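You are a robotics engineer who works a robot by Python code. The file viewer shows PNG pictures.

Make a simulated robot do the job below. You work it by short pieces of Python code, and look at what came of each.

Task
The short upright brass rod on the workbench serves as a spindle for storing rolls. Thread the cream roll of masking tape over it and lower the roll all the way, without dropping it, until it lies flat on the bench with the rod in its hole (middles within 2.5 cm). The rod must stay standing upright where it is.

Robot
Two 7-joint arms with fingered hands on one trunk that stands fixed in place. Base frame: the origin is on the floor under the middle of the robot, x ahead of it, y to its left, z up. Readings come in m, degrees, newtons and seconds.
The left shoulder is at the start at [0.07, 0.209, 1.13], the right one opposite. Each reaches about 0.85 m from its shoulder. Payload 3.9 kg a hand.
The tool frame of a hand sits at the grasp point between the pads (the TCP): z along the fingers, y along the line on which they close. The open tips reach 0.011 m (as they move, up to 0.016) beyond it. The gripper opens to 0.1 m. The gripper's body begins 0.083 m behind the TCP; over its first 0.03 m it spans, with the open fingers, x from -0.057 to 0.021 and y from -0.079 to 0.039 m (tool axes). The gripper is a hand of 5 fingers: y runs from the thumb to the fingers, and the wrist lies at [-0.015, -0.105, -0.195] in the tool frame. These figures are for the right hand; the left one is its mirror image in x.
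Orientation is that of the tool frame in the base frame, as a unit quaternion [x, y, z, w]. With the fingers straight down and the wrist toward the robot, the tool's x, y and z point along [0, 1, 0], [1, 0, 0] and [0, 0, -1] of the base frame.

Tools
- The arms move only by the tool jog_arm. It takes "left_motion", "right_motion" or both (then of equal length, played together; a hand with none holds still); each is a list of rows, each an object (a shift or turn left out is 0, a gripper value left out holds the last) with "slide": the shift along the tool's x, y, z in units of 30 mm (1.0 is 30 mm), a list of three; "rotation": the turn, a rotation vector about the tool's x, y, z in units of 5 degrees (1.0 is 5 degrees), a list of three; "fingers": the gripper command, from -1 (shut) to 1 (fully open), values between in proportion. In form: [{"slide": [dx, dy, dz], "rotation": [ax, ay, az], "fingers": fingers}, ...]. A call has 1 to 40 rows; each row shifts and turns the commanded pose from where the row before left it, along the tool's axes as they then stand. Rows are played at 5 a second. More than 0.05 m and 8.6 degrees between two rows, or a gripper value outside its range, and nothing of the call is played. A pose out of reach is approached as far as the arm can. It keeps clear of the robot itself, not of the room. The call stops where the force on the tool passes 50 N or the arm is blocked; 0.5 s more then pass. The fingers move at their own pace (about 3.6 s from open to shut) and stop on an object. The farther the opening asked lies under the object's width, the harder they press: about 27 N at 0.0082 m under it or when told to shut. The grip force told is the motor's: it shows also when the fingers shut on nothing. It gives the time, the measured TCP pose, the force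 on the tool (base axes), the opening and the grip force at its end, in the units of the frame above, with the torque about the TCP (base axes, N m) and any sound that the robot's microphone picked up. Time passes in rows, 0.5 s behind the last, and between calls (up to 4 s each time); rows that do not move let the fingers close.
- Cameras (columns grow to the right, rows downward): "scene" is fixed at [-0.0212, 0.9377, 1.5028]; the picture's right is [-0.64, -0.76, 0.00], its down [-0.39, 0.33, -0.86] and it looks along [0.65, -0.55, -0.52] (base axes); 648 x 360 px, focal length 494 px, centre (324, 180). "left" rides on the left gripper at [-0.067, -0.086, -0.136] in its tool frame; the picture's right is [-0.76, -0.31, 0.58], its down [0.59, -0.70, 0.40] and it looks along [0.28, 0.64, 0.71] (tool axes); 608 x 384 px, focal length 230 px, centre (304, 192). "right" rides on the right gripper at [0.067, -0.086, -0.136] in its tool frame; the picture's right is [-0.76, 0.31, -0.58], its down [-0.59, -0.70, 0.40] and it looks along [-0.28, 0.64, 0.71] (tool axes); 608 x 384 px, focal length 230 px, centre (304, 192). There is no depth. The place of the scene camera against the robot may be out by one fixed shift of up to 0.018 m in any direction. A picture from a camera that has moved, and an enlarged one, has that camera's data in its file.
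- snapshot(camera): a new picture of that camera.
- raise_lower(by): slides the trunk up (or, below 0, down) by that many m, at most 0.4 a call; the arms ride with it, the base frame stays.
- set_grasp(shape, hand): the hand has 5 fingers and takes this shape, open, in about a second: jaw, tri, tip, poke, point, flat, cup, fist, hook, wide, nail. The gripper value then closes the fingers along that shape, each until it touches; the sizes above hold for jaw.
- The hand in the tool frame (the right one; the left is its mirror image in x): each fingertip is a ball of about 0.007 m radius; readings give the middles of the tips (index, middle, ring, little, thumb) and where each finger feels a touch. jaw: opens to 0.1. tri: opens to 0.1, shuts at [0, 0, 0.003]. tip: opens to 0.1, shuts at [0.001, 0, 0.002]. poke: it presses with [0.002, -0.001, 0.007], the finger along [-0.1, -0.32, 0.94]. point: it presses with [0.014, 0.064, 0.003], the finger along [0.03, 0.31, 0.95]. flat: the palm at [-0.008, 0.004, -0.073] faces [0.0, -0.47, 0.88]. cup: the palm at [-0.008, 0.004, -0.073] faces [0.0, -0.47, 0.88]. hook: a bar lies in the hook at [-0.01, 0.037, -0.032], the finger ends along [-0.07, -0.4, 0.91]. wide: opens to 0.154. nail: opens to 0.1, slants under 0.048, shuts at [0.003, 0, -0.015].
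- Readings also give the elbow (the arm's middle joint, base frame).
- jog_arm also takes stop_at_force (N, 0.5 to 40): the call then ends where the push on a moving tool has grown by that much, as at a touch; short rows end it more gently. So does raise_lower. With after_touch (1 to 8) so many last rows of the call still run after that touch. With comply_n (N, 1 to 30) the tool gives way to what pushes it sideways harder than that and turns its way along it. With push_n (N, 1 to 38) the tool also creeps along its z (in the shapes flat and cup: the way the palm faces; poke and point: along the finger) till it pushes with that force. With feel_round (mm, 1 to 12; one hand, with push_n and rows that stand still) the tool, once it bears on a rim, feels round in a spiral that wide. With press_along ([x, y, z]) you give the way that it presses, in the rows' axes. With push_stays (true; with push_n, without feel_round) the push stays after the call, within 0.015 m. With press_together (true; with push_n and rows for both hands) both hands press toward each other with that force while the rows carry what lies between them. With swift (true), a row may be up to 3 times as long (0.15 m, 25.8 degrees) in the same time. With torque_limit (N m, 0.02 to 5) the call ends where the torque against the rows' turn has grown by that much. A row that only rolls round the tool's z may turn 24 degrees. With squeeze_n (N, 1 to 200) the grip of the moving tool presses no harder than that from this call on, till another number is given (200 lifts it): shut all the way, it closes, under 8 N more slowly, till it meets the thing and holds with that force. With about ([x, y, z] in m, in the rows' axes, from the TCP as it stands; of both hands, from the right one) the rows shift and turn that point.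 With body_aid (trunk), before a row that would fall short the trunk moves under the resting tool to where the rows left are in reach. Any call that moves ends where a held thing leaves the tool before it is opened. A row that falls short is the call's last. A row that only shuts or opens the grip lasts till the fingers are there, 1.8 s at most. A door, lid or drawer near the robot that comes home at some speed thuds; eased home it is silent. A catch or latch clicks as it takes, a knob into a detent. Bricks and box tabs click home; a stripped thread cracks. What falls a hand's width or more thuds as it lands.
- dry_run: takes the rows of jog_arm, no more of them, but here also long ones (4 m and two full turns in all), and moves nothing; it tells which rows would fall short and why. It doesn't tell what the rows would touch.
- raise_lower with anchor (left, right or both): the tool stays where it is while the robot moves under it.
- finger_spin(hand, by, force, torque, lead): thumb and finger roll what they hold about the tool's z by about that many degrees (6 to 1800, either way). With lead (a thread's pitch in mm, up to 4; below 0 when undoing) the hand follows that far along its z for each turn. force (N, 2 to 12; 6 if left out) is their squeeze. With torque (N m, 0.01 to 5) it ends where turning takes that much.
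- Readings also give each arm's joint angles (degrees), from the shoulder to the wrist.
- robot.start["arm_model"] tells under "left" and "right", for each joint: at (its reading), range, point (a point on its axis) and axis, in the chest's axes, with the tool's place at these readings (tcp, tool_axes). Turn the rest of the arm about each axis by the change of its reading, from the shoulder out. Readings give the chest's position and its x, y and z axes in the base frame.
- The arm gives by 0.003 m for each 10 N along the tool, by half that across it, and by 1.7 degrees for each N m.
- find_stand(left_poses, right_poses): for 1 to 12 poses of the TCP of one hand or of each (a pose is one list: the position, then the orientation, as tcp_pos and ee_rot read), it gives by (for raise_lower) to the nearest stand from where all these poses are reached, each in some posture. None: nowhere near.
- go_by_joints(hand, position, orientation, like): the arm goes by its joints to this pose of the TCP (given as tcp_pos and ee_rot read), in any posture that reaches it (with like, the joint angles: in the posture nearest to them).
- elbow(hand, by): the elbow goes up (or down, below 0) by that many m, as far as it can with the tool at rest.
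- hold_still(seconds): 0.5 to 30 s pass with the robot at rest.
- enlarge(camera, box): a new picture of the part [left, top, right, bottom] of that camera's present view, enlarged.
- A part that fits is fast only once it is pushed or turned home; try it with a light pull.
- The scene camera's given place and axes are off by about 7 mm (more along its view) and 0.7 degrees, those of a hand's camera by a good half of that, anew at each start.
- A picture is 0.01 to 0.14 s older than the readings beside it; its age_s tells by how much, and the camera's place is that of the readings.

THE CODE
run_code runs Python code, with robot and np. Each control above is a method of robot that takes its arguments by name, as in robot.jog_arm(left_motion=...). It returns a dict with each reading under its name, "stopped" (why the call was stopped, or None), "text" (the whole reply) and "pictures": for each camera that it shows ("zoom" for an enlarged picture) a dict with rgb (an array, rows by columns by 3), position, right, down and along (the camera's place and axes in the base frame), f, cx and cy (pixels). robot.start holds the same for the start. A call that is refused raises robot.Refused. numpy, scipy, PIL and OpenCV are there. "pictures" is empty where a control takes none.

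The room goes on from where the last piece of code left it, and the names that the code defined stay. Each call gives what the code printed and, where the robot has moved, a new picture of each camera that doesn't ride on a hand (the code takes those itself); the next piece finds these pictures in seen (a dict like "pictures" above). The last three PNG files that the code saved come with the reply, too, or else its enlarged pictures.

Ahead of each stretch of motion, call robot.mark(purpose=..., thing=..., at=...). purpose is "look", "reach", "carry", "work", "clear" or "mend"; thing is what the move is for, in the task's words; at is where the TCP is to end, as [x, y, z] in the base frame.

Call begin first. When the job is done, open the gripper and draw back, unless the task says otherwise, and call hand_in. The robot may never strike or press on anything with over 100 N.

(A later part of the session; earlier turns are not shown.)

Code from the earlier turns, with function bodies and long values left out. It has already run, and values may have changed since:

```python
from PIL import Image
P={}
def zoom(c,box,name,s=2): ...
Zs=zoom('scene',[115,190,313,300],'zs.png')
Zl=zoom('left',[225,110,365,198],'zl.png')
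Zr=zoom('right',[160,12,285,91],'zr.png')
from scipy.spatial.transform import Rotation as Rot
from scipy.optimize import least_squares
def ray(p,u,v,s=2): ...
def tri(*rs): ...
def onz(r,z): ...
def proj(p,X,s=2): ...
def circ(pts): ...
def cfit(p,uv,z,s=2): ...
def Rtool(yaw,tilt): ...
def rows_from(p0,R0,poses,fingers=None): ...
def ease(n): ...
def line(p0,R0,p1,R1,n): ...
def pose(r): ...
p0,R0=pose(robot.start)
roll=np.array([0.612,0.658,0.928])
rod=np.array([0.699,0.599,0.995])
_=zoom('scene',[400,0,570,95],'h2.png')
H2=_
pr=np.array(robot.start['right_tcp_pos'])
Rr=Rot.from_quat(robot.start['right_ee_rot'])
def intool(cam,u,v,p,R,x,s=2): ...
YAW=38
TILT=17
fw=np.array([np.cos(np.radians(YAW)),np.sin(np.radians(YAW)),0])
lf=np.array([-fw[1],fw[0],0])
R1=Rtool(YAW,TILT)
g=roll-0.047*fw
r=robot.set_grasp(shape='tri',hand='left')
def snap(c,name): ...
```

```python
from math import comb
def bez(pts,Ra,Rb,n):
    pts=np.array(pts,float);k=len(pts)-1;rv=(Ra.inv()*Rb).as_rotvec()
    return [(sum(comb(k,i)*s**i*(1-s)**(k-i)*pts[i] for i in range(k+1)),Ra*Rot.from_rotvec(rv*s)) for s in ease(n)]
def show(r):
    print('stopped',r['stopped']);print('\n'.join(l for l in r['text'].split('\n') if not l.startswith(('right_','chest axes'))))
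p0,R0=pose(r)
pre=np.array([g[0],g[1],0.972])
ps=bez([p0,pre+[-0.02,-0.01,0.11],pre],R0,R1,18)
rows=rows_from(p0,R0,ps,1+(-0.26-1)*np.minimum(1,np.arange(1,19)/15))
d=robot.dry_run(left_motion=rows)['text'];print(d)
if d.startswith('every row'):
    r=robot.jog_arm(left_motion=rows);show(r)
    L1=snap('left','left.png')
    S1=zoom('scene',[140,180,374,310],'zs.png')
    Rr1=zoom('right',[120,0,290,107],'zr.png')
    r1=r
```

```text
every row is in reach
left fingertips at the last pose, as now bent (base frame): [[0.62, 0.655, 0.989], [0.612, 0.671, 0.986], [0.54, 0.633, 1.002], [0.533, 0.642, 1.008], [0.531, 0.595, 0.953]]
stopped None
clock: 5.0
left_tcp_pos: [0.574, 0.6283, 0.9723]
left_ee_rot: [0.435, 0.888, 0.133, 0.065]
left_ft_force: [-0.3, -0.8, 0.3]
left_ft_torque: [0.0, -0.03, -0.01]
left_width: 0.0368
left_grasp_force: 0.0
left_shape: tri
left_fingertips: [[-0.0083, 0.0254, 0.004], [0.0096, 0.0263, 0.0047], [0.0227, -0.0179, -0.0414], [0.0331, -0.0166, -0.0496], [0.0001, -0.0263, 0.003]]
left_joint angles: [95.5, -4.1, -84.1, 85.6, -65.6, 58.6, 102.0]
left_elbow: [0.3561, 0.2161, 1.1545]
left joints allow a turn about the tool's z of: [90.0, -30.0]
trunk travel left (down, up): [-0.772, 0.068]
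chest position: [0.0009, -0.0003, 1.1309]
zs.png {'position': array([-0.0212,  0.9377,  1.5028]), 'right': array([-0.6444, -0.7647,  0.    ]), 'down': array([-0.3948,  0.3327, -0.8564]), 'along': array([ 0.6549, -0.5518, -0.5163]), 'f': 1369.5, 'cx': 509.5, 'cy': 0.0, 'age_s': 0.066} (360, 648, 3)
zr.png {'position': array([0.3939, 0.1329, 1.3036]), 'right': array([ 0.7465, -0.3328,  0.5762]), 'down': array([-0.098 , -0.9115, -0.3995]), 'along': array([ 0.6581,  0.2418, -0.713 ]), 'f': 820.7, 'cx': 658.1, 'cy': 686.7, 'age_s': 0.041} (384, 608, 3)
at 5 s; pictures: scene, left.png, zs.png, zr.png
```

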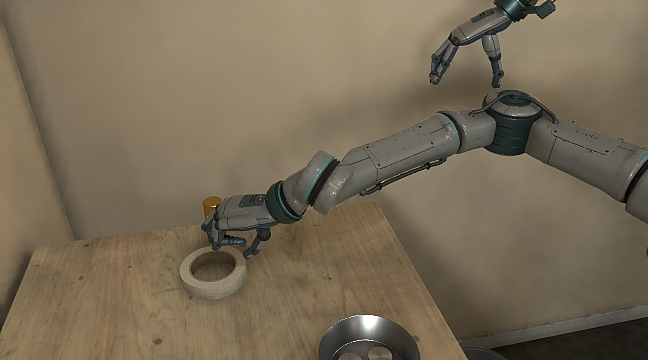

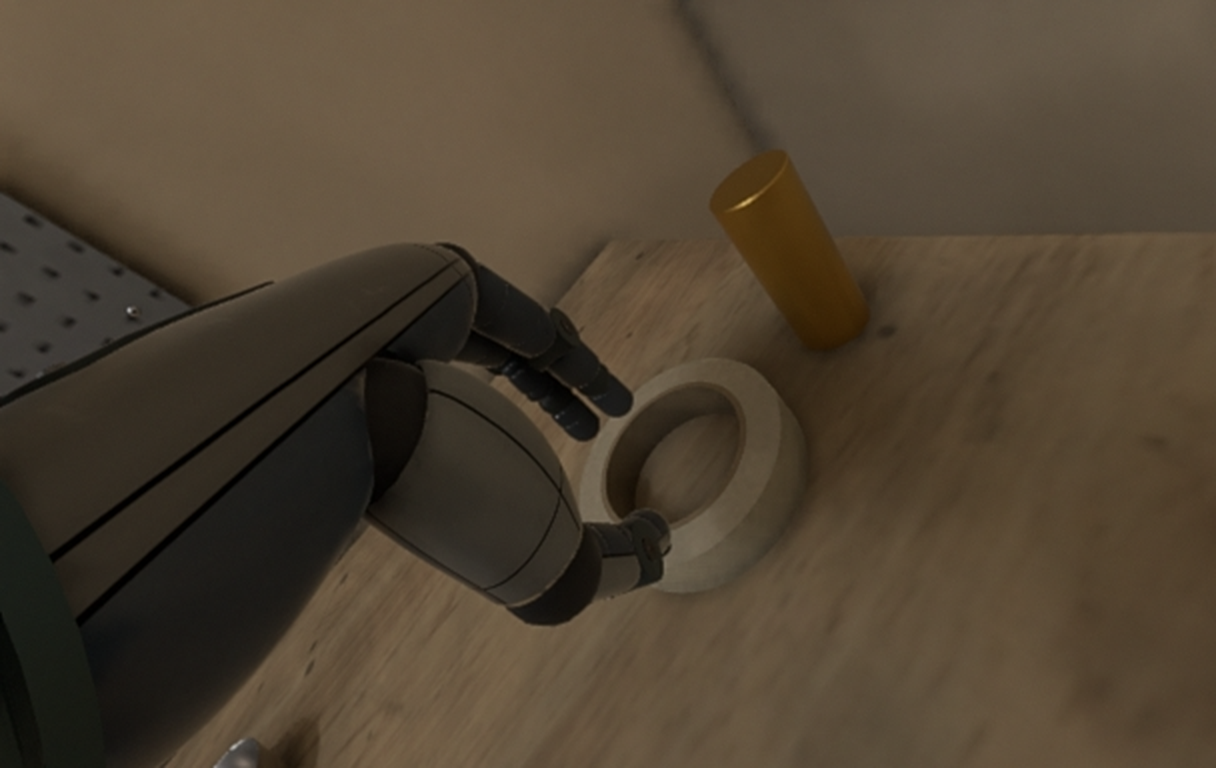

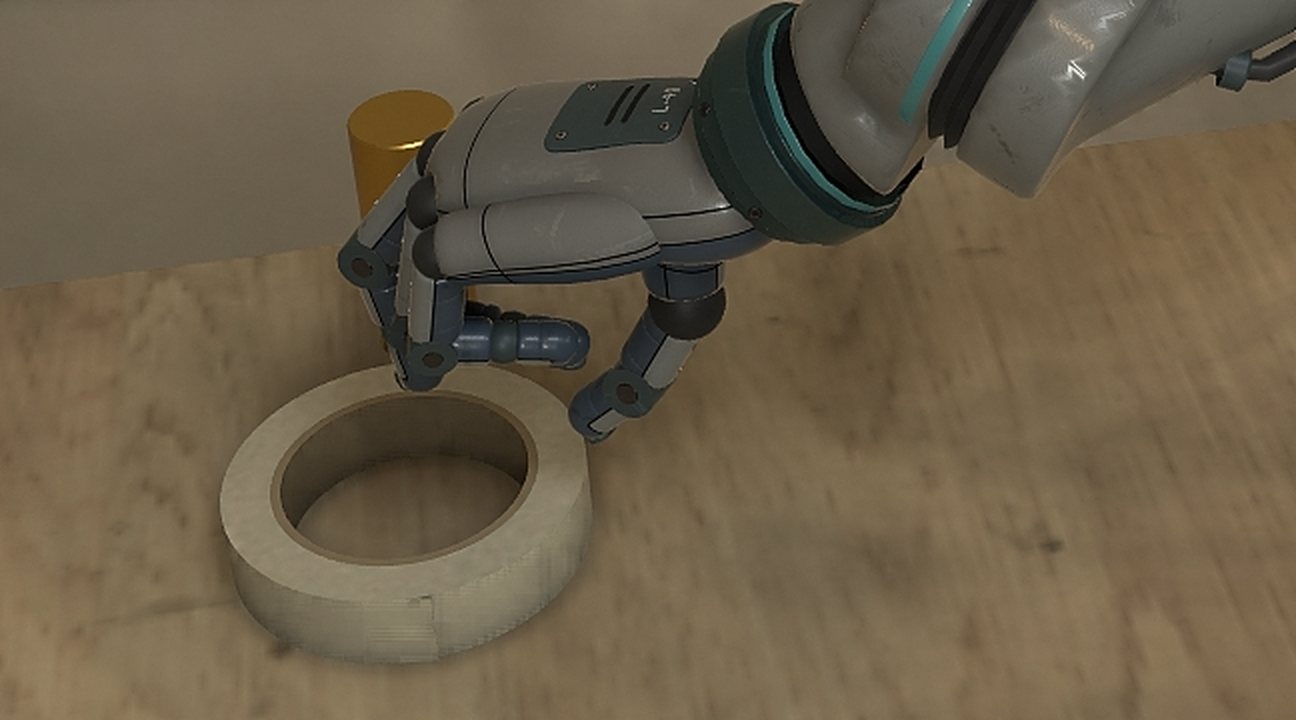

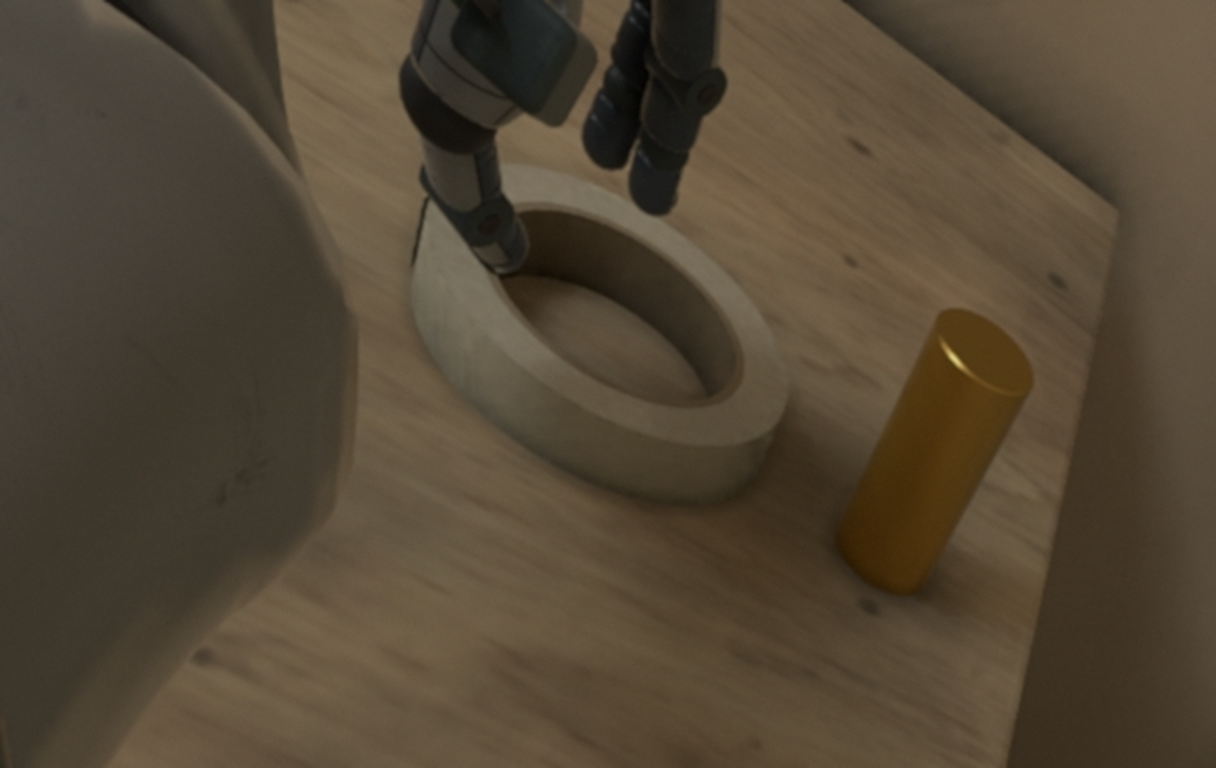

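```python
La=zoom('left',[240,170,446,300],'la.png')
Lb=zoom('left',[300,66,490,186],'lb.png')
Sa=zoom('scene',[175,195,301,265],'sa.png')
p1,R1m=pose(r1);tips1=p1+R1m.apply(r1['left_fingertips']);print(tips1)
for c in (La,Sa,Rr1):print(proj(c,tips1))
```

```text
la.png {'position': array([0.5186, 0.5025, 1.0777]), 'right': array([ 0.3655, -0.6748, -0.6412]), 'down': array([-0.8006,  0.1236, -0.5864]), 'along': array([ 0.4749,  0.7276, -0.495 ]), 'f': 677.3, 'cx': 188.9, 'cy': 65.1, 'age_s': 0.045} (384, 608, 3)
lb.png {'position': array([0.5186, 0.5025, 1.0777]), 'right': array([ 0.3655, -0.6748, -0.6412]), 'down': array([-0.8006,  0.1236, -0.5864]), 'along': array([ 0.4749,  0.7276, -0.495 ]), 'f': 734.3, 'cx': 12.8, 'cy': 403.2, 'age_s': 0.045} (384, 608, 3)
sa.png {'position': array([-0.0212,  0.9377,  1.5028]), 'right': array([-0.6444, -0.7647,  0.    ]), 'down': array([-0.3948,  0.3327, -0.8564]), 'along': array([ 0.6549, -0.5518, -0.5163]), 'f': 2543.4, 'cx': 766.3, 'cy': -77.1, 'age_s': 0.066} (360, 648, 3)
[[0.5992 0.6373 0.9759]
 [0.5891 0.6521 0.9755]
 [0.537  0.6283 1.0066]
 [0.5297 0.6358 1.0149]
 [0.5548 0.6135 0.9617]]
[[404.8706 215.9632]
 [309.713  284.6638]
 [ 51.6085 555.1803]
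 [-85.5166 581.4911]
 [488.2917 590.3792]]
[[507.4465 486.8092]
 [460.0592 554.9066]
 [742.389  497.9497]
 [722.2397 498.0728]
 [782.2321 625.9091]]
[[635.7416 206.0153]
 [589.0496 157.8172]
 [432.5832  35.5754]
 [401.2303 -29.8778]
 [481.6396 255.4994]]
at 5 s; pictures: la.png, lb.png, sa.png
```

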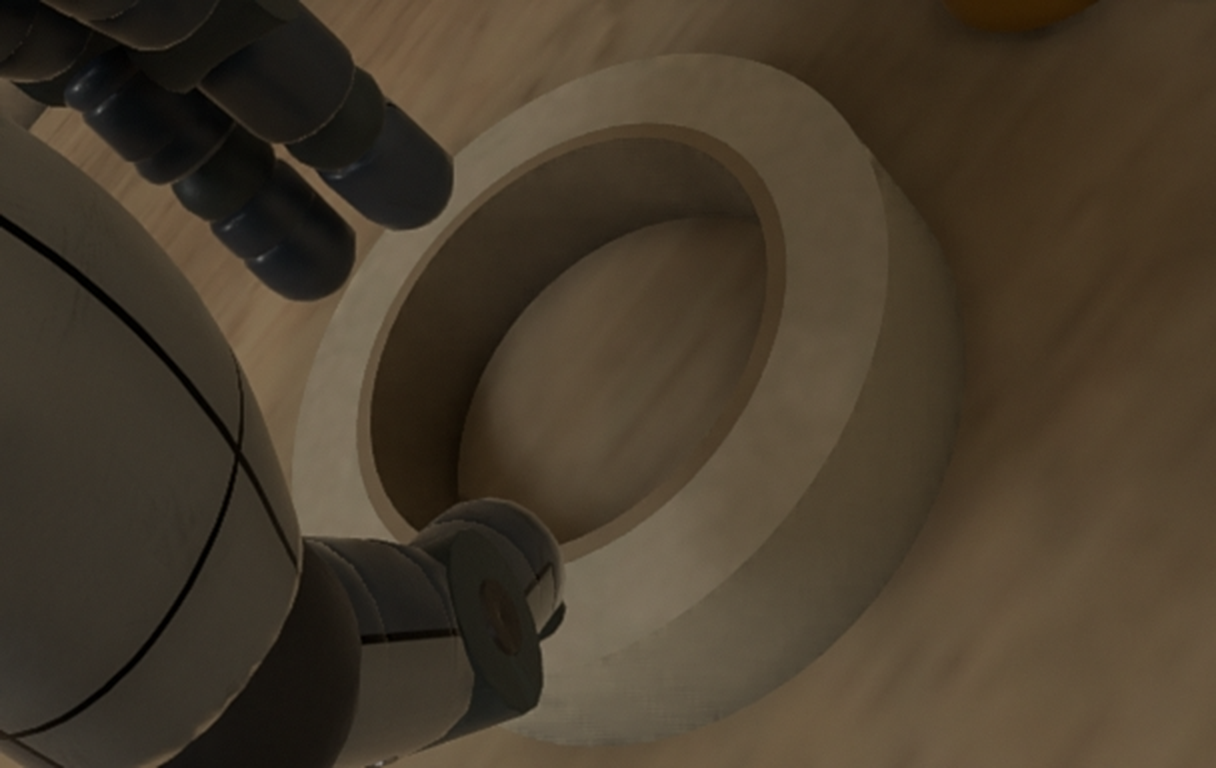

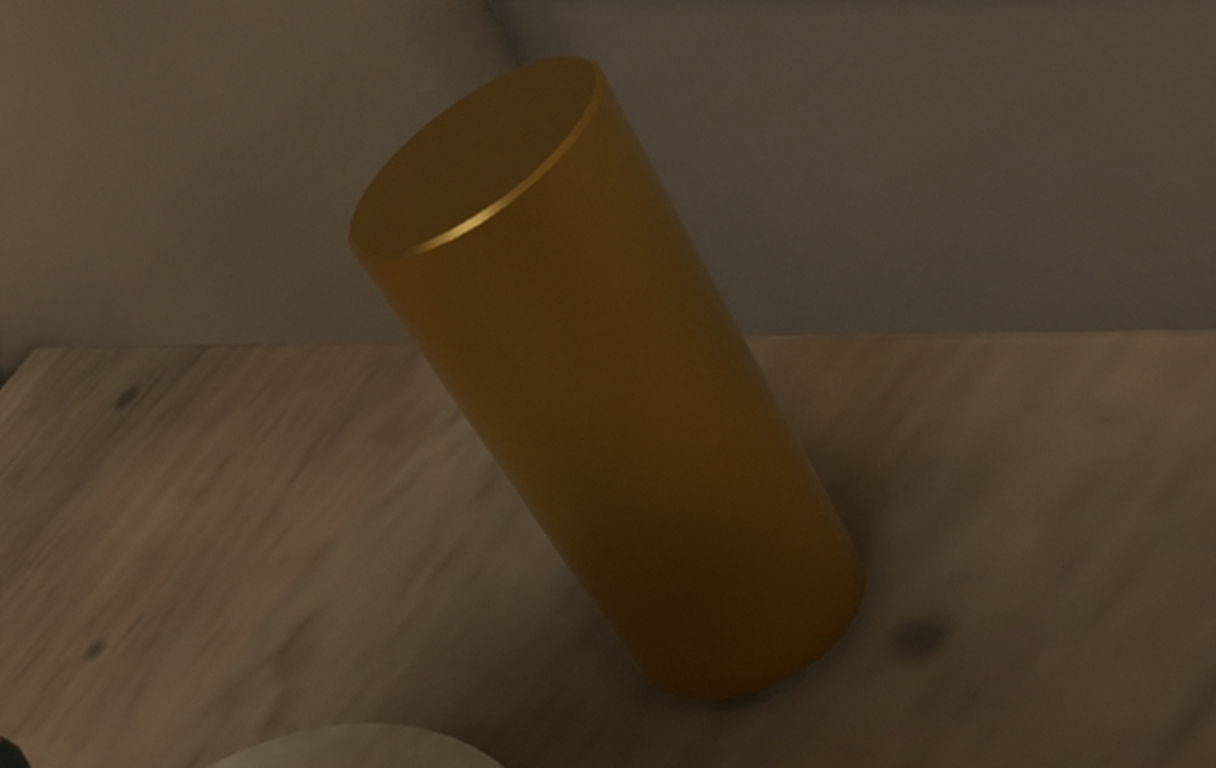

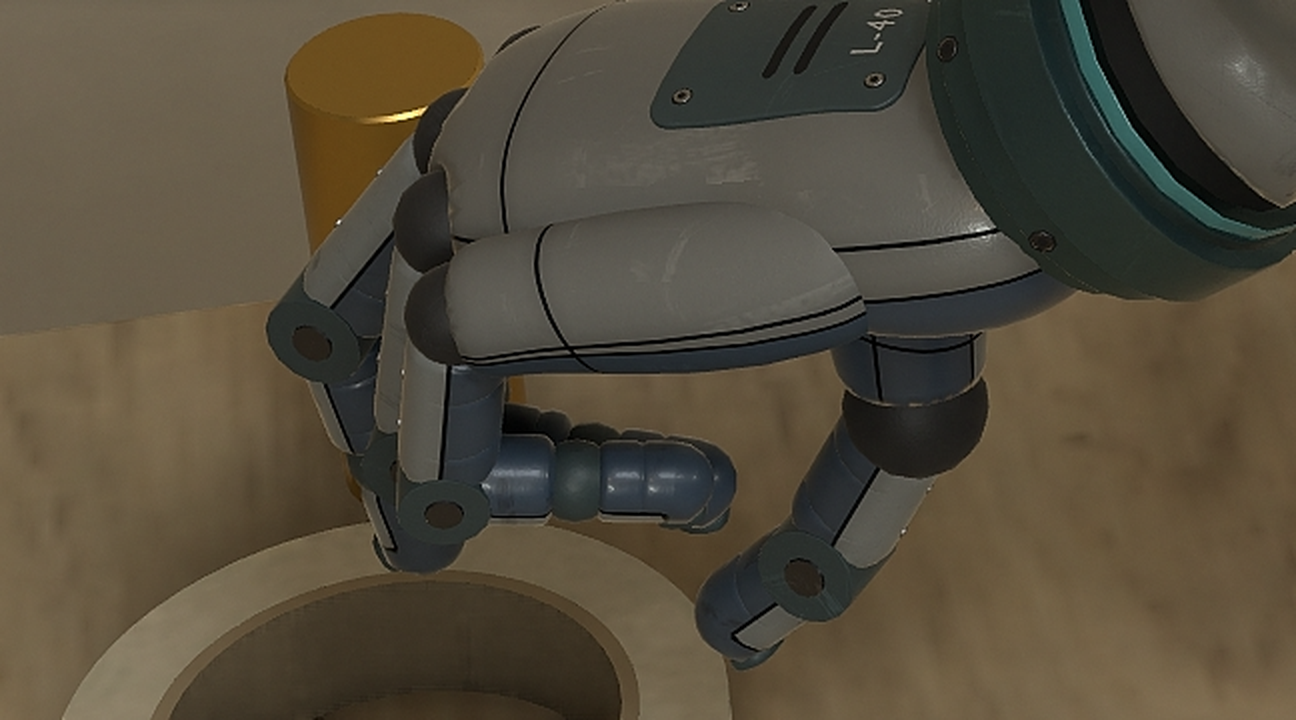

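```python
def corr(p,d):
    B=np.c_[p['right'],p['down'],p['along']];B2=B@Rot.from_rotvec(d[3:]).as_matrix()
    q=dict(p);q['position']=np.array(p['position'])+B@d[:3];q['right'],q['down'],q['along']=B2.T;return q
p00,R00=pose(robot.start);tips0=p00+R00.apply(robot.start['left_fingertips']);tipsR=pr+Rr.apply(robot.start['right_fingertips'])
known=[(1,La,(402,178),tips1[0]),(1,La,(306,251),tips1[1]),(1,La,(498,565),tips1[4]),
 (0,Sa,(423,534),tips1[1]),(0,Sa,(700,476),tips1[2]),(0,Sa,(677,480),tips1[3]),(0,Sa,(740,613),tips1[4]),
 (2,Rr1,(654,190),tips1[0]),(2,Rr1,(608,145),tips1[1]),(2,Rr1,(501,243),tips1[4]),
 (0,H2,(273,615),tipsR[0]),(1,Zl,(588,560),tips0[0]),(1,Zl,(480,670),tips0[1]),(2,P['right'],(636,355),tipsR[0]),(2,P['right'],(660,379),tipsR[1])]
# circles: 0 roll outer top,1 roll inner top,2 roll inner bottom,3 rod top,4 rod bottom,5 roll outer bottom
circs=[(0,Zs,0,[(424,530),(670,360),(857,470),(620,646)]),(0,Zs,1,[(496,520),(665,403),(788,480),(615,595)]),(0,Zs,2,[(680,472),(515,557),(780,508),(580,494)]),
(2,Zr,0,[(295,105),(683,405),(575,490),(500,179),(350,401)]),(2,Zr,1,[(279,215),(342,167),(611,375),(548,427)]),(2,Zr,2,[(325,258),(570,415),(470,310)]),
(0,Zs,3,[(574,82),(645,41),(702,70),(635,111)]),(2,Zr,3,[(884,325),(910,303),(1016,398),(990,421)]),(1,Zl,3,[(371,140),(438,65),(459,88),(390,165)]),
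(0,Zs,4,[(613,338),(660,361),(732,320),(705,351)]),(2,Zr,4,[(748,612),(835,692),(780,667),(864,678)]),(1,Zl,4,[(639,260),(582,325),(620,303),(560,316)]),
(1,Zl,0,[(560,360),(643,460),(480,383)]),
(1,La,0,[(700,54),(888,250),(293,480),(460,151),(760,547)]),(1,La,1,[(650,137),(768,265),(371,420),(570,541),(415,526)]),(1,La,2,[(715,216),(458,470),(560,272)]),(1,La,5,[(962,355),(615,746)]),
(1,Lb,3,[(349,236),(572,56),(603,85),(385,262),(478,220),(450,107)]),(1,Lb,4,[(865,585),(715,701),(800,670)])]
knots=[[(0,Zs,(766,312)),(1,Zl,(668,249)),(2,Zr,(792,708)),(1,Lb,(921,638))],
[(0,Zs,(96,502)),(2,Zr,(767,238)),(1,Lb,(95,651))],[(2,Zr,(1047,266)),(1,Lb,(127,398))],
[(0,S1,(1050,545)),(1,Zl,(1152,546)),(2,Rr1,(204,656)),(1,L1,(1157,441))],
[(2,Zr,(1133,171)),(1,Lb,(35,348))]]
def cdef(x):
    zt,cx,cy,Ro,Ri,h,rx,ry,rr,H=x[18:28]
    return [(cx,cy,zt+h,Ro),(cx,cy,zt+h,Ri),(cx,cy,zt,Ri),(rx,ry,zt+H,rr),(rx,ry,zt,rr),(cx,cy,zt,Ro)]
def res(x):
    D=x[:18].reshape(3,6);o=[]
    o+=list(D[0,:3]/0.012)+list(D[0,3:]/0.010)
    for k in(1,2):o+=list(D[k,:3]/0.003)+list(D[k,3:]/0.006)
    for k,p,uv,X in known:
        a,d=ray(corr(p,D[k]),*uv);o+=list(np.cross(X-a,d)/0.0008)
    C=cdef(x)
    for k,p,ci,uvs in circs:
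        q=corr(p,D[k]);c=C[ci]
        for uv in uvs:o.append((np.linalg.norm(onz(ray(q,*uv),c[2])[:2]-c[:2])-c[3])/0.0008)
    for i,kn in enumerate(knots):
        X=np.array([*x[28+2*i:30+2*i],x[18]])
        for k,p,uv in kn:
            a,d=ray(corr(p,D[k]),*uv);o+=list(np.cross(X-a,d)/0.001)
    return np.array(o)
x0=np.r_[np.zeros(18),0.905,0.612,0.658,0.056,0.038,0.024,0.699,0.599,0.0175,0.09,0.688,0.572,0.733,0.764,0.85,0.8,0.48,0.5,0.9,0.88]
F=least_squares(res,x0,loss='soft_l1',x_scale=0.01);X=F.x;D=X[:18].reshape(3,6)
print(D,X[18:28],np.sqrt(np.diag(np.linalg.inv(F.jac.T@F.jac)))[18:28],np.abs(F.fun).max(),F.fun.std(),sep='\n')
for nm,u,v,x in [('mid pip',312,343,0.017),('little pip',443,513,0.05),('th ip',803,577,0.01)]:print(nm,intool(corr(Sa,D[0]),u,v,p1,R1m,x))
print('idx pip',intool(corr(Rr1,D[2]),711,92,p1,R1m,-0.019))
```

```text
[[ 0.002  -0.0005  0.0148 -0.006   0.0024 -0.0029]
 [-0.0006  0.0033  0.0097 -0.0129  0.0049  0.0035]
 [-0.0013  0.0036 -0.001  -0.0026 -0.0054 -0.0019]]
[0.9005 0.6058 0.6531 0.0558 0.0378 0.0246 0.693  0.5976 0.0172 0.0886]
[0.0007 0.0005 0.0006 0.0003 0.0002 0.0004 0.0007 0.0007 0.0002 0.0004]
127.44774521824631
9.425078078613323
mid pip [ 0.017   0.0472 -0.0337]
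little pip [ 0.05    0.0133 -0.0425]
th ip [ 0.01   -0.0355 -0.0181]
idx pip [-0.019   0.0317 -0.037 ]
at 5 s; pictures: none, as the robot has not moved
```

```python
print(np.round(F.fun,1))
knots[3]=[(0,S1,(1050,545)),(1,Zl,(1152,546)),(2,Rr1,(204,656))]
F=least_squares(res,x0,loss='soft_l1',x_scale=0.01);X=F.x;D=X[:18].reshape(3,6)
print(D,X[18:28],np.abs(F.fun).max(),F.fun.std(),sep='\n');print(np.round(F.fun,1))
```

```text
[   0.2   -0.     1.2   -0.6    0.2   -0.3   -0.2    1.1    3.2   -2.2
    0.8    0.6   -0.4    1.2   -0.3   -0.4   -0.9   -0.3    0.3   -0.
    0.2   -0.2    0.    -0.1   -0.1   -0.5   -0.5   -1.1    0.1   -1.4
   -0.4   -0.8    0.     0.1   -0.4    0.4    0.6    0.3    0.4    0.5
   -0.3   -0.2   -0.4   -0.2   -0.5   -0.6   -0.1   -0.4   -0.1   -0.1
    0.     0.4    0.     0.5    0.8    0.6    1.2    0.4   -0.1    0.4
   -0.3    0.3   -0.3    0.     0.3    0.1    0.6   -0.1   -0.4   -0.
    0.2   -0.3   -0.1    0.2    0.4    0.4    0.3    0.3   -1.3   -0.9
    0.2    0.6    0.1   -0.1    0.2   -0.4   -1.3    0.2    0.2    0.8
    0.9   -0.3    0.     0.    -0.    -0.1    0.     0.1    0.1   -0.
   -0.8    0.3   -0.5   -0.5   -0.6   -0.4   -1.2   -0.6   -0.1   -0.1
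   -0.    -0.2   -0.2    0.8   -0.2    0.1   -0.2    0.1    0.     0.3
    0.4   -0.1   -0.1   -0.5    0.1   -0.1    0.5   -0.5    0.1   -0.1
    0.     0.4    0.7   -0.4    0.5    0.3    0.9    0.4    0.5    0.1
    0.5   -0.1   -0.    -0.1   -0.2    0.1   -0.1   -0.2    0.2   -0.1
    0.3   -0.     0.3   -0.1    0.1    0.1   -0.6    0.3   -0.3    0.1
   -0.1   -0.    -0.1    0.1    0.     0.3    0.2    0.1   -0.1    1.1
   -0.    -0.2    0.2    0.1   -0.7 -127.4    6.3    0.1   -0.2   -0.1
   -0.2    0.3    0.1]
[[ 0.0028 -0.0011  0.0142 -0.0066  0.0015 -0.0029]
 [-0.0006  0.0033  0.0098 -0.0131  0.005   0.0029]
 [-0.0014  0.0036 -0.0014 -0.0029 -0.005  -0.002 ]]
[0.9003 0.6059 0.6532 0.0558 0.0378 0.0247 0.6932 0.5977 0.0172 0.0887]
3.2561946809463636
0.5269877351235673
[ 0.2 -0.1  1.2 -0.7  0.2 -0.3 -0.2  1.1  3.3 -2.2  0.8  0.5 -0.5  1.2
 -0.5 -0.5 -0.8 -0.3  0.3 -0.   0.2 -0.2 -0.  -0.2 -0.1 -0.6 -0.6 -1.
  0.1 -1.3 -0.4 -0.8  0.1  0.1 -0.4  0.4  0.6  0.3  0.5  0.5 -0.3 -0.2
 -0.4 -0.2 -0.5 -0.6 -0.1 -0.4 -0.1 -0.  -0.1  0.4 -0.   0.5  0.8  0.6
  1.2  0.4 -0.1  0.4 -0.4  0.2 -0.3  0.   0.3  0.2  0.6 -0.2 -0.4  0.
  0.1 -0.3 -0.1  0.2  0.3  0.4  0.2  0.3 -1.3 -0.8  0.2  0.6  0.1 -0.2
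  0.3 -0.4 -1.3  0.2  0.2  0.8  0.9 -0.2  0.  -0.   0.  -0.2 -0.1  0.2
  0.2  0.  -0.8  0.3 -0.5 -0.5 -0.6 -0.4 -1.2 -0.6 -0.2 -0.1 -0.  -0.2
 -0.2  0.7 -0.2  0.1 -0.2  0.1  0.   0.3  0.4 -0.2 -0.1 -0.5  0.2 -0.1
  0.5 -0.5  0.1 -0.1  0.1  0.4  0.6 -0.4  0.6  0.3  0.8  0.3  0.5  0.1
  0.5 -0.1 -0.  -0.1 -0.2  0.1 -0.  -0.2  0.2 -0.2  0.3 -0.   0.4 -0.2
  0.1  0.1 -0.6  0.3 -0.3  0.1 -0.1 -0.1 -0.1  0.1  0.   0.2 -0.1  0.3
 -0.1  0.6 -0.1 -0.1 -0.1 -0.2  0.1 -0.2 -0.2 -0.2  0.3  0.2]
at 5 s; pictures: none, as the robot has not moved
```

```python
ZT=X[18];roll=np.array([X[19],X[20],ZT]);rod=np.array([X[24],X[25],ZT])
g=roll-0.0477*fw-0.0005*lf;g[2]=0.9193
robot.mark(purpose='reach',thing='cream roll of masking tape',at=g.tolist())
ps=bez([pre,[g[0],g[1],0.955],g],R1,R1,10)
rows=rows_from(pre,R1,ps,-0.39)
r=robot.jog_arm(left_motion=rows,stop_at_force=5);show(r);r2=r
La2=zoom('left',[220,130,426,330],'la.png')
Sa2=zoom('scene',[160,215,322,305],'sa.png')
Rr2=zoom('right',[150,0,285,85],'zr.png')
```

```text
stopped None
clock: 7.8
left_tcp_pos: [0.5684, 0.6232, 0.9207]
left_ee_rot: [0.435, 0.888, 0.133, 0.065]
left_ft_force: [0.3, 0.6, -1.1]
left_ft_torque: [0.04, -0.01, 0.02]
left_width: 0.0293
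left_grasp_force: 0.1
left_shape: tri
left_fingertips: [[-0.0091, 0.0229, 0.0045], [0.0096, 0.0219, 0.0041], [0.0238, -0.0173, -0.0409], [0.0331, -0.0166, -0.0496], [0.0005, -0.023, 0.0032]]
left_joint angles: [90.6, -5.0, -80.9, 87.3, -57.1, 56.6, 97.6]
left_elbow: [0.3595, 0.2128, 1.1274]
left joints allow a turn about the tool's z of: [90.0, -30.0]
trunk travel left (down, up): [-0.772, 0.068]
chest position: [0.0009, -0.0003, 1.1305]
la.png {'position': array([0.5112, 0.4964, 1.0257]), 'right': array([ 0.3649, -0.6752, -0.6411]), 'down': array([-0.8006,  0.1239, -0.5863]), 'along': array([ 0.4752,  0.7272, -0.4953]), 'f': 440.6, 'cx': 267.5, 'cy': 119.0, 'age_s': 0.045} (384, 608, 3)
sa.png {'position': array([-0.0212,  0.9377,  1.5028]), 'right': array([-0.6444, -0.7647,  0.    ]), 'down': array([-0.3948,  0.3327, -0.8564]), 'along': array([ 0.6549, -0.5518, -0.5163]), 'f': 1978.2, 'cx': 656.0, 'cy': -140.0, 'age_s': 0.066} (360, 648, 3)
zr.png {'position': array([0.3939, 0.1328, 1.3037]), 'right': array([ 0.7465, -0.3328,  0.5762]), 'down': array([-0.098 , -0.9115, -0.3996]), 'along': array([ 0.6581,  0.2419, -0.713 ]), 'f': 1033.5, 'cx': 693.6, 'cy': 864.7, 'age_s': 0.04} (384, 608, 3)
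at 8 s; pictures: scene, la.png, sa.png, zr.png
```

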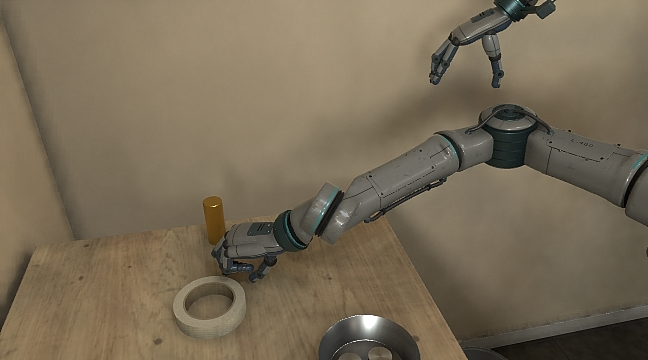

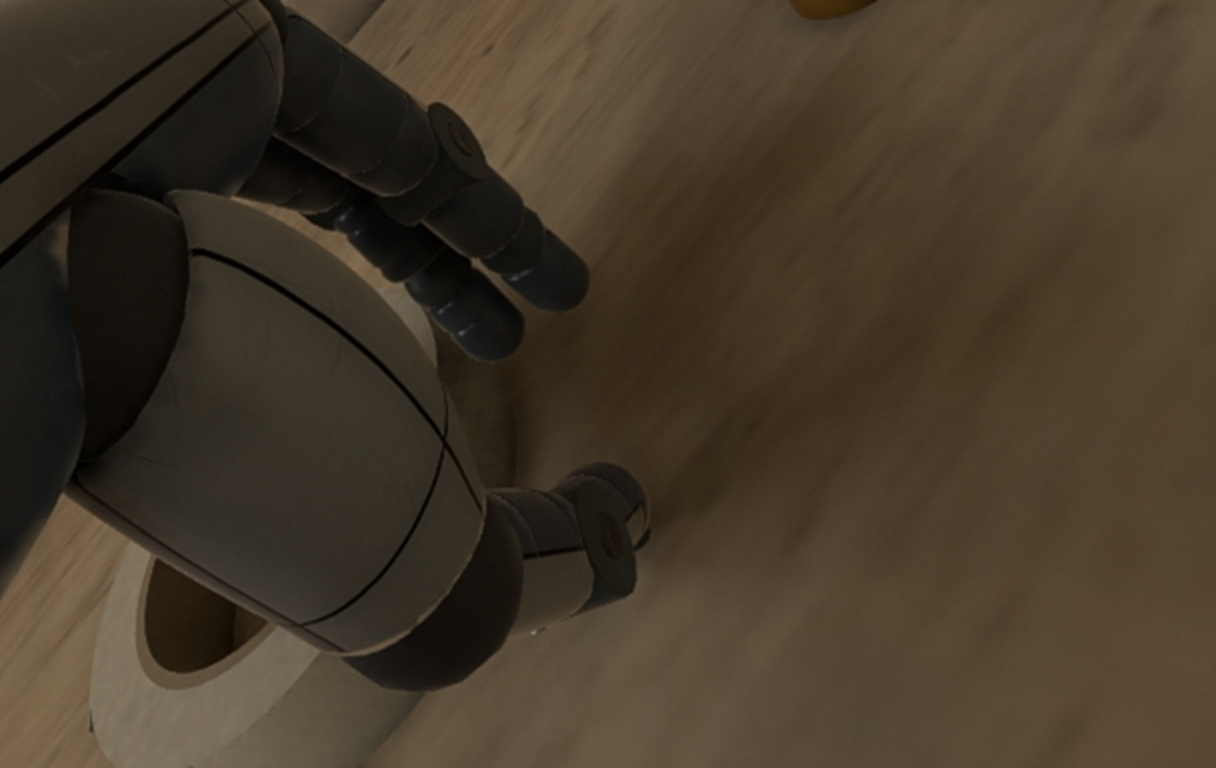

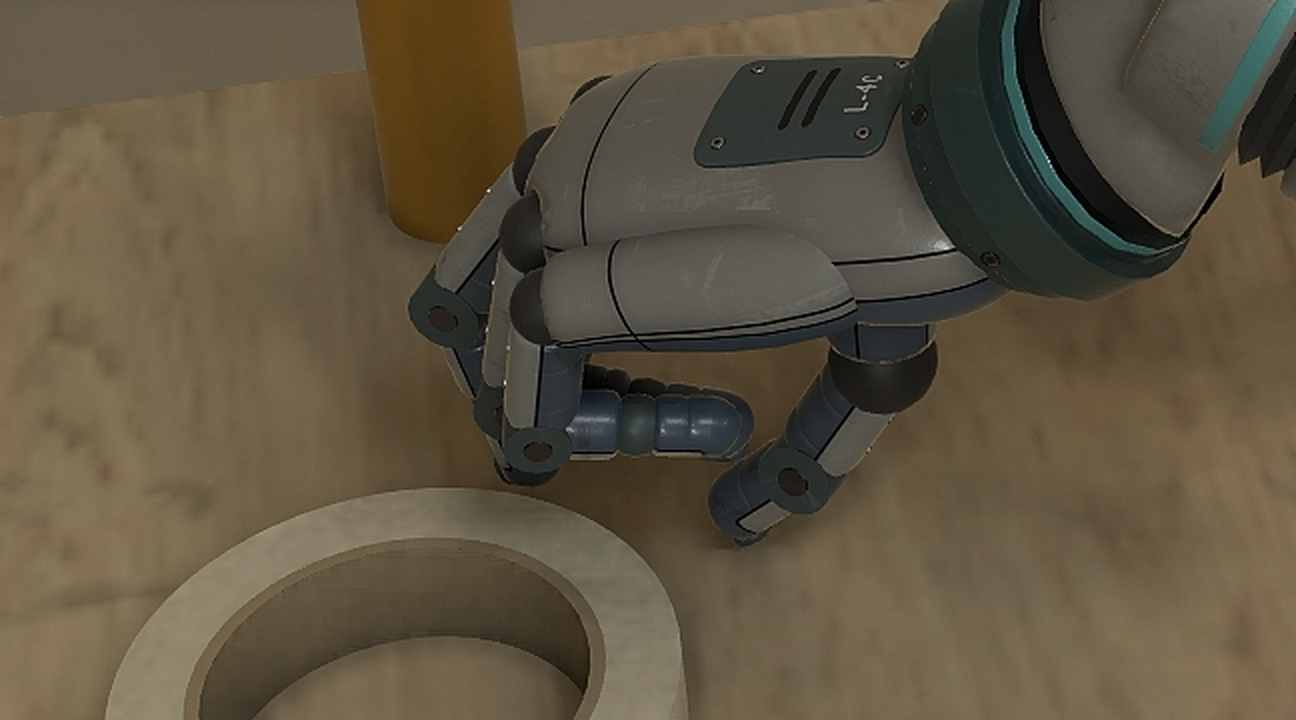

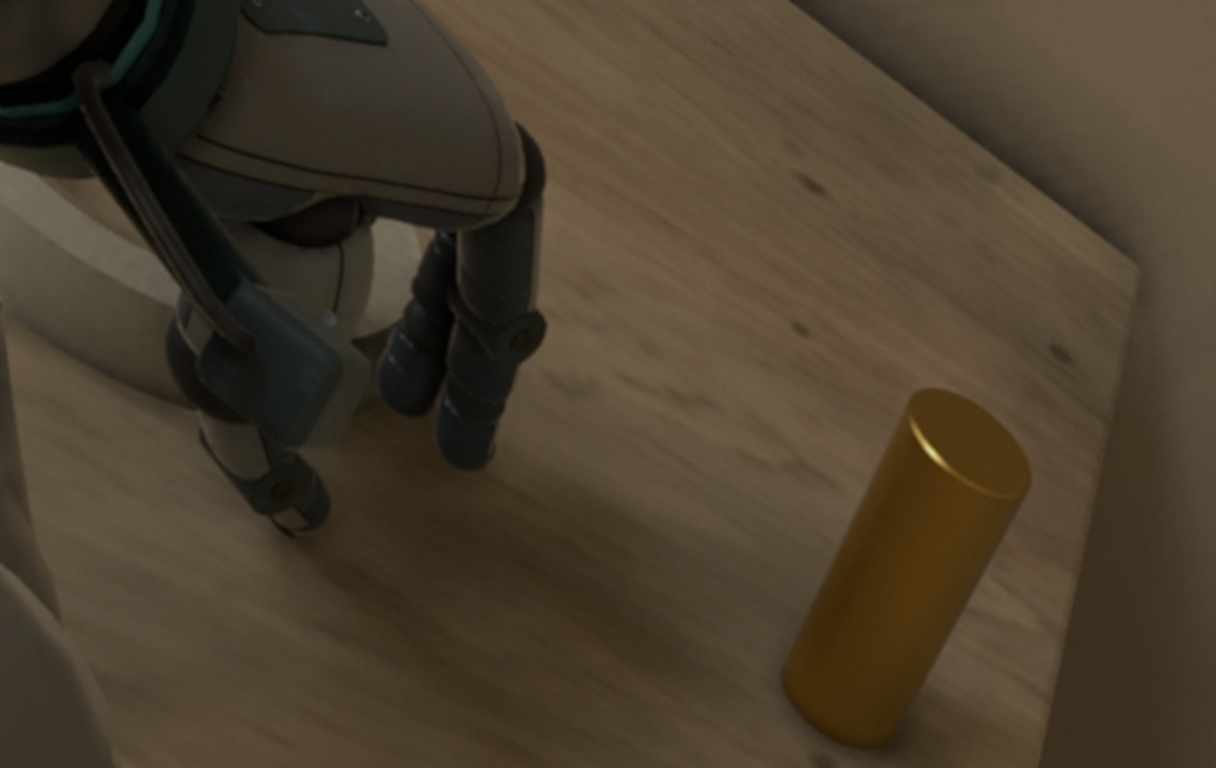

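```python
S2=zoom('scene',[140,266,284,346],'sa.png')
S2b=zoom('scene',[90,185,378,345],'sb.png')
R2=snap('right','right.png')
print('rod',cfit(corr(Rr2,D[2]),[(906,408),(930,388),(1031,475),(1005,499)],ZT+X[27]),cfit(corr(Rr2,D[2]),[(782,680),(865,749),(893,735),(815,728)],ZT))
```

```text
sa.png {'position': array([-0.0212,  0.9377,  1.5028]), 'right': array([-0.6444, -0.7647,  0.    ]), 'down': array([-0.3948,  0.3327, -0.8564]), 'along': array([ 0.6549, -0.5518, -0.5163]), 'f': 2225.5, 'cx': 828.0, 'cy': -387.0, 'age_s': 0.066} (360, 648, 3)
sb.png {'position': array([-0.0212,  0.9377,  1.5028]), 'right': array([-0.6444, -0.7647,  0.    ]), 'down': array([-0.3948,  0.3327, -0.8564]), 'along': array([ 0.6549, -0.5518, -0.5163]), 'f': 1112.7, 'cx': 526.5, 'cy': -11.2, 'age_s': 0.066} (360, 648, 3)
rod (array([0.693 , 0.5976, 0.0175]), np.float64(1.4850417123325743e-05)) (array([0.6933, 0.5981, 0.017 ]), np.float64(5.426878515282438e-05))
at 8 s; pictures: sa.png, sb.png, right.png
```

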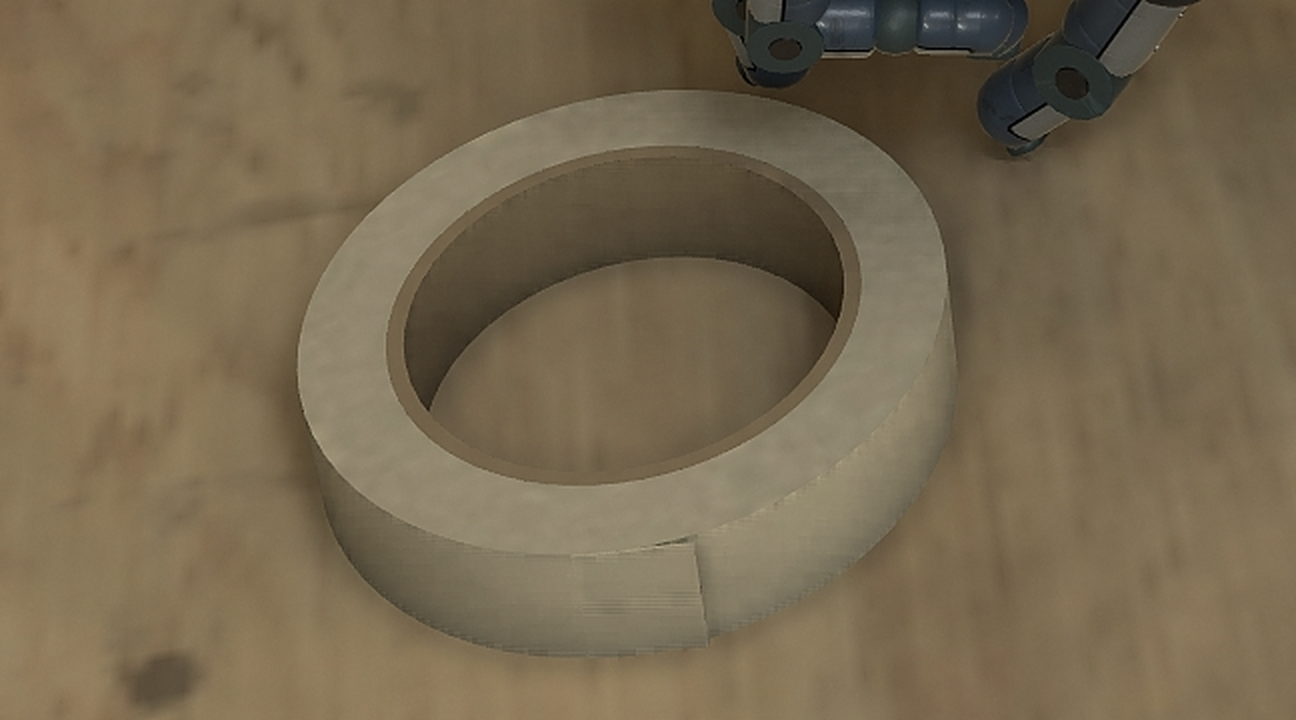

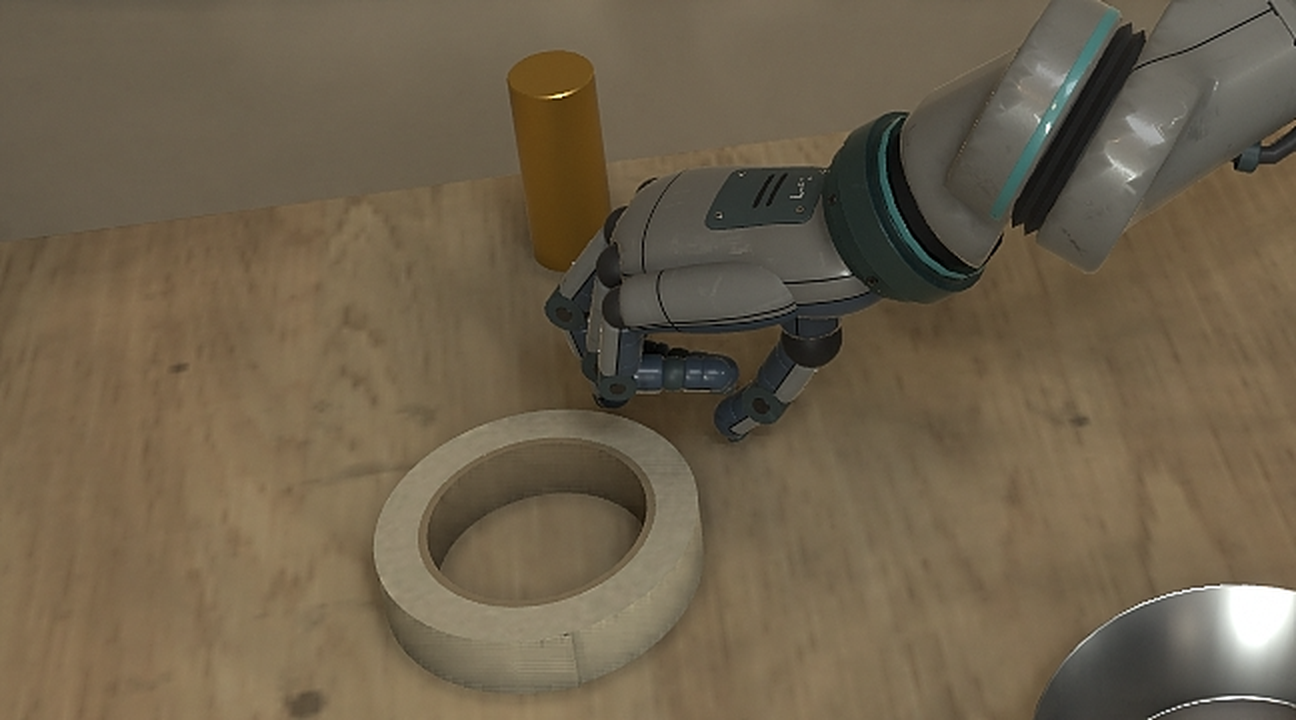

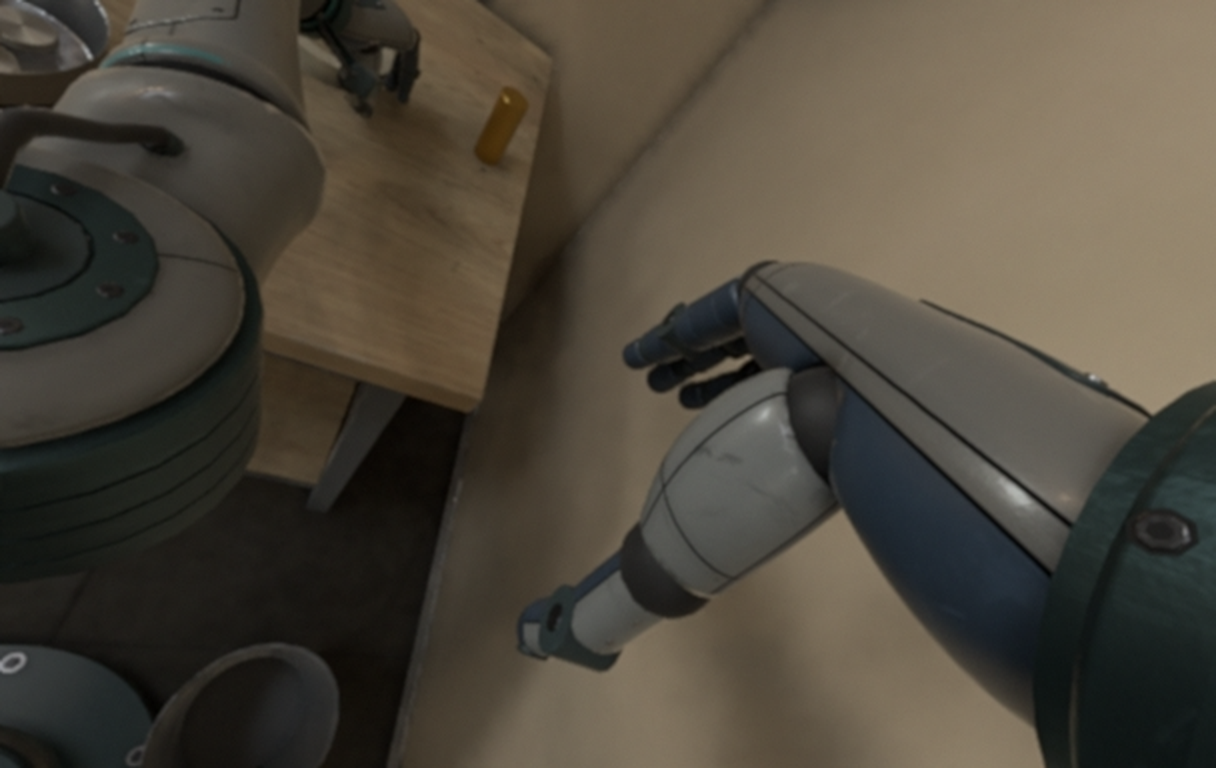

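```python
zr=ZT+X[23]
a=cfit(corr(S2,D[0]),[(297,365),(680,89),(947,275),(570,556)],zr);b=cfit(corr(S2,D[0]),[(404,345),(665,157),(844,285),(590,472)],zr)
print(a,b)
for uv in [(145,625),(185,672),(235,650),(157,560)]:print(np.linalg.norm(onz(ray(corr(La2,D[1]),*uv),zr)[:2]-b[0][:2]))
for uv in [(90,700),(437,360),(410,293),(130,545)]:print(np.linalg.norm(onz(ray(corr(La2,D[1]),*uv),zr)[:2]-b[0][:2]))
p2,R2m=pose(r2);tips2=p2+R2m.apply(r2['left_fingertips']);print(tips2,proj(corr(S2,D[0]),tips2))
print(tri(ray(corr(S2,D[0]),1020,156),ray(corr(Rr2,D[2]),300,538)))
```

```text
(array([0.5369, 0.6984, 0.056 ]), np.float64(8.199754369497825e-05)) (array([0.5369, 0.6984, 0.0379]), np.float64(7.749982340314598e-06))
0.03848155289089939
0.03808280961485638
0.03765074477814617
0.03767194122965563
0.05684018355188025
0.05571782022652559
0.05635300454456588
0.055620421090729004
[[0.5923 0.6302 0.9231]
 [0.58   0.6444 0.9232]
 [0.5313 0.6245 0.9547]
 [0.5241 0.6307 0.9633]
 [0.5515 0.6107 0.9109]] [[ 800.4512  -11.1842]
 [ 769.1877   53.8172]
 [ 986.3936   14.6787]
 [ 975.3254   14.1179]
 [1007.3847  103.6915]]
(array([0.5521, 0.6098, 0.8979]), array([0.0015, 0.0015]))
at 8 s; pictures: none, as the robot has not moved
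```

```python
roll=np.array([0.5369,0.6984,ZT]);gold=g.copy()
g=roll-0.0477*fw-0.0003*lf;g[2]=0.9198
robot.mark(purpose='mend',thing='cream roll of masking tape',at=g.tolist())
pre=np.array([g[0],g[1],0.953])
ps=bez([gold,gold+[0,0,0.06],pre+[0,0,0.03],pre],R1,R1,9)
rows=rows_from(gold,R1,ps,-0.39)
d=robot.dry_run(left_motion=rows)['text'];print(d)
if d.startswith('every row'):
    r=robot.jog_arm(left_motion=rows);show(r);r3=r
    S3=zoom('scene',[140,266,284,346],'sa.png')
    La3=zoom('left',[220,170,426,300],'la.png')
```

```text
every row is in reach
left fingertips at the last pose, as now bent (base frame): [[0.522, 0.676, 0.957], [0.511, 0.69, 0.957], [0.462, 0.67, 0.988], [0.455, 0.677, 0.996], [0.482, 0.656, 0.944]]
stopped None
clock: 9.9
left_tcp_pos: [0.4981, 0.6694, 0.9531]
left_ee_rot: [0.436, 0.888, 0.132, 0.065]
left_ft_force: [0.3, 0.3, -0.2]
left_ft_torque: [0.02, 0.02, 0.02]
left_width: 0.0295
left_grasp_force: 0.1
left_shape: tri
left_fingertips: [[-0.0091, 0.0229, 0.0045], [0.0096, 0.0219, 0.0041], [0.0238, -0.0173, -0.0409], [0.0331, -0.0166, -0.0496], [0.0005, -0.023, 0.0032]]
left_joint angles: [94.6, 2.1, -83.0, 92.0, -61.4, 68.3, 86.7]
left_elbow: [0.3555, 0.2498, 1.1489]
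left joints allow a turn about the tool's z of: [100.0, -40.0]
trunk travel left (down, up): [-0.772, 0.068]
chest position: [0.0002, 0.0001, 1.1302]
sa.png {'position': array([-0.0212,  0.9377,  1.5028]), 'right': array([-0.6444, -0.7647,  0.    ]), 'down': array([-0.3948,  0.3327, -0.8564]), 'along': array([ 0.6549, -0.5518, -0.5163]), 'f': 2225.5, 'cx': 828.0, 'cy': -387.0, 'age_s': 0.103} (360, 648, 3)
la.png {'position': array([0.4432, 0.5416, 1.0594]), 'right': array([ 0.3661, -0.6744, -0.6413]), 'down': array([-0.8004,  0.1234, -0.5866]), 'along': array([ 0.4748,  0.728 , -0.4946]), 'f': 677.3, 'cx': 247.9, 'cy': 65.1, 'age_s': 0.049} (384, 608, 3)
at 10 s; pictures: scene, sa.png, la.png
```

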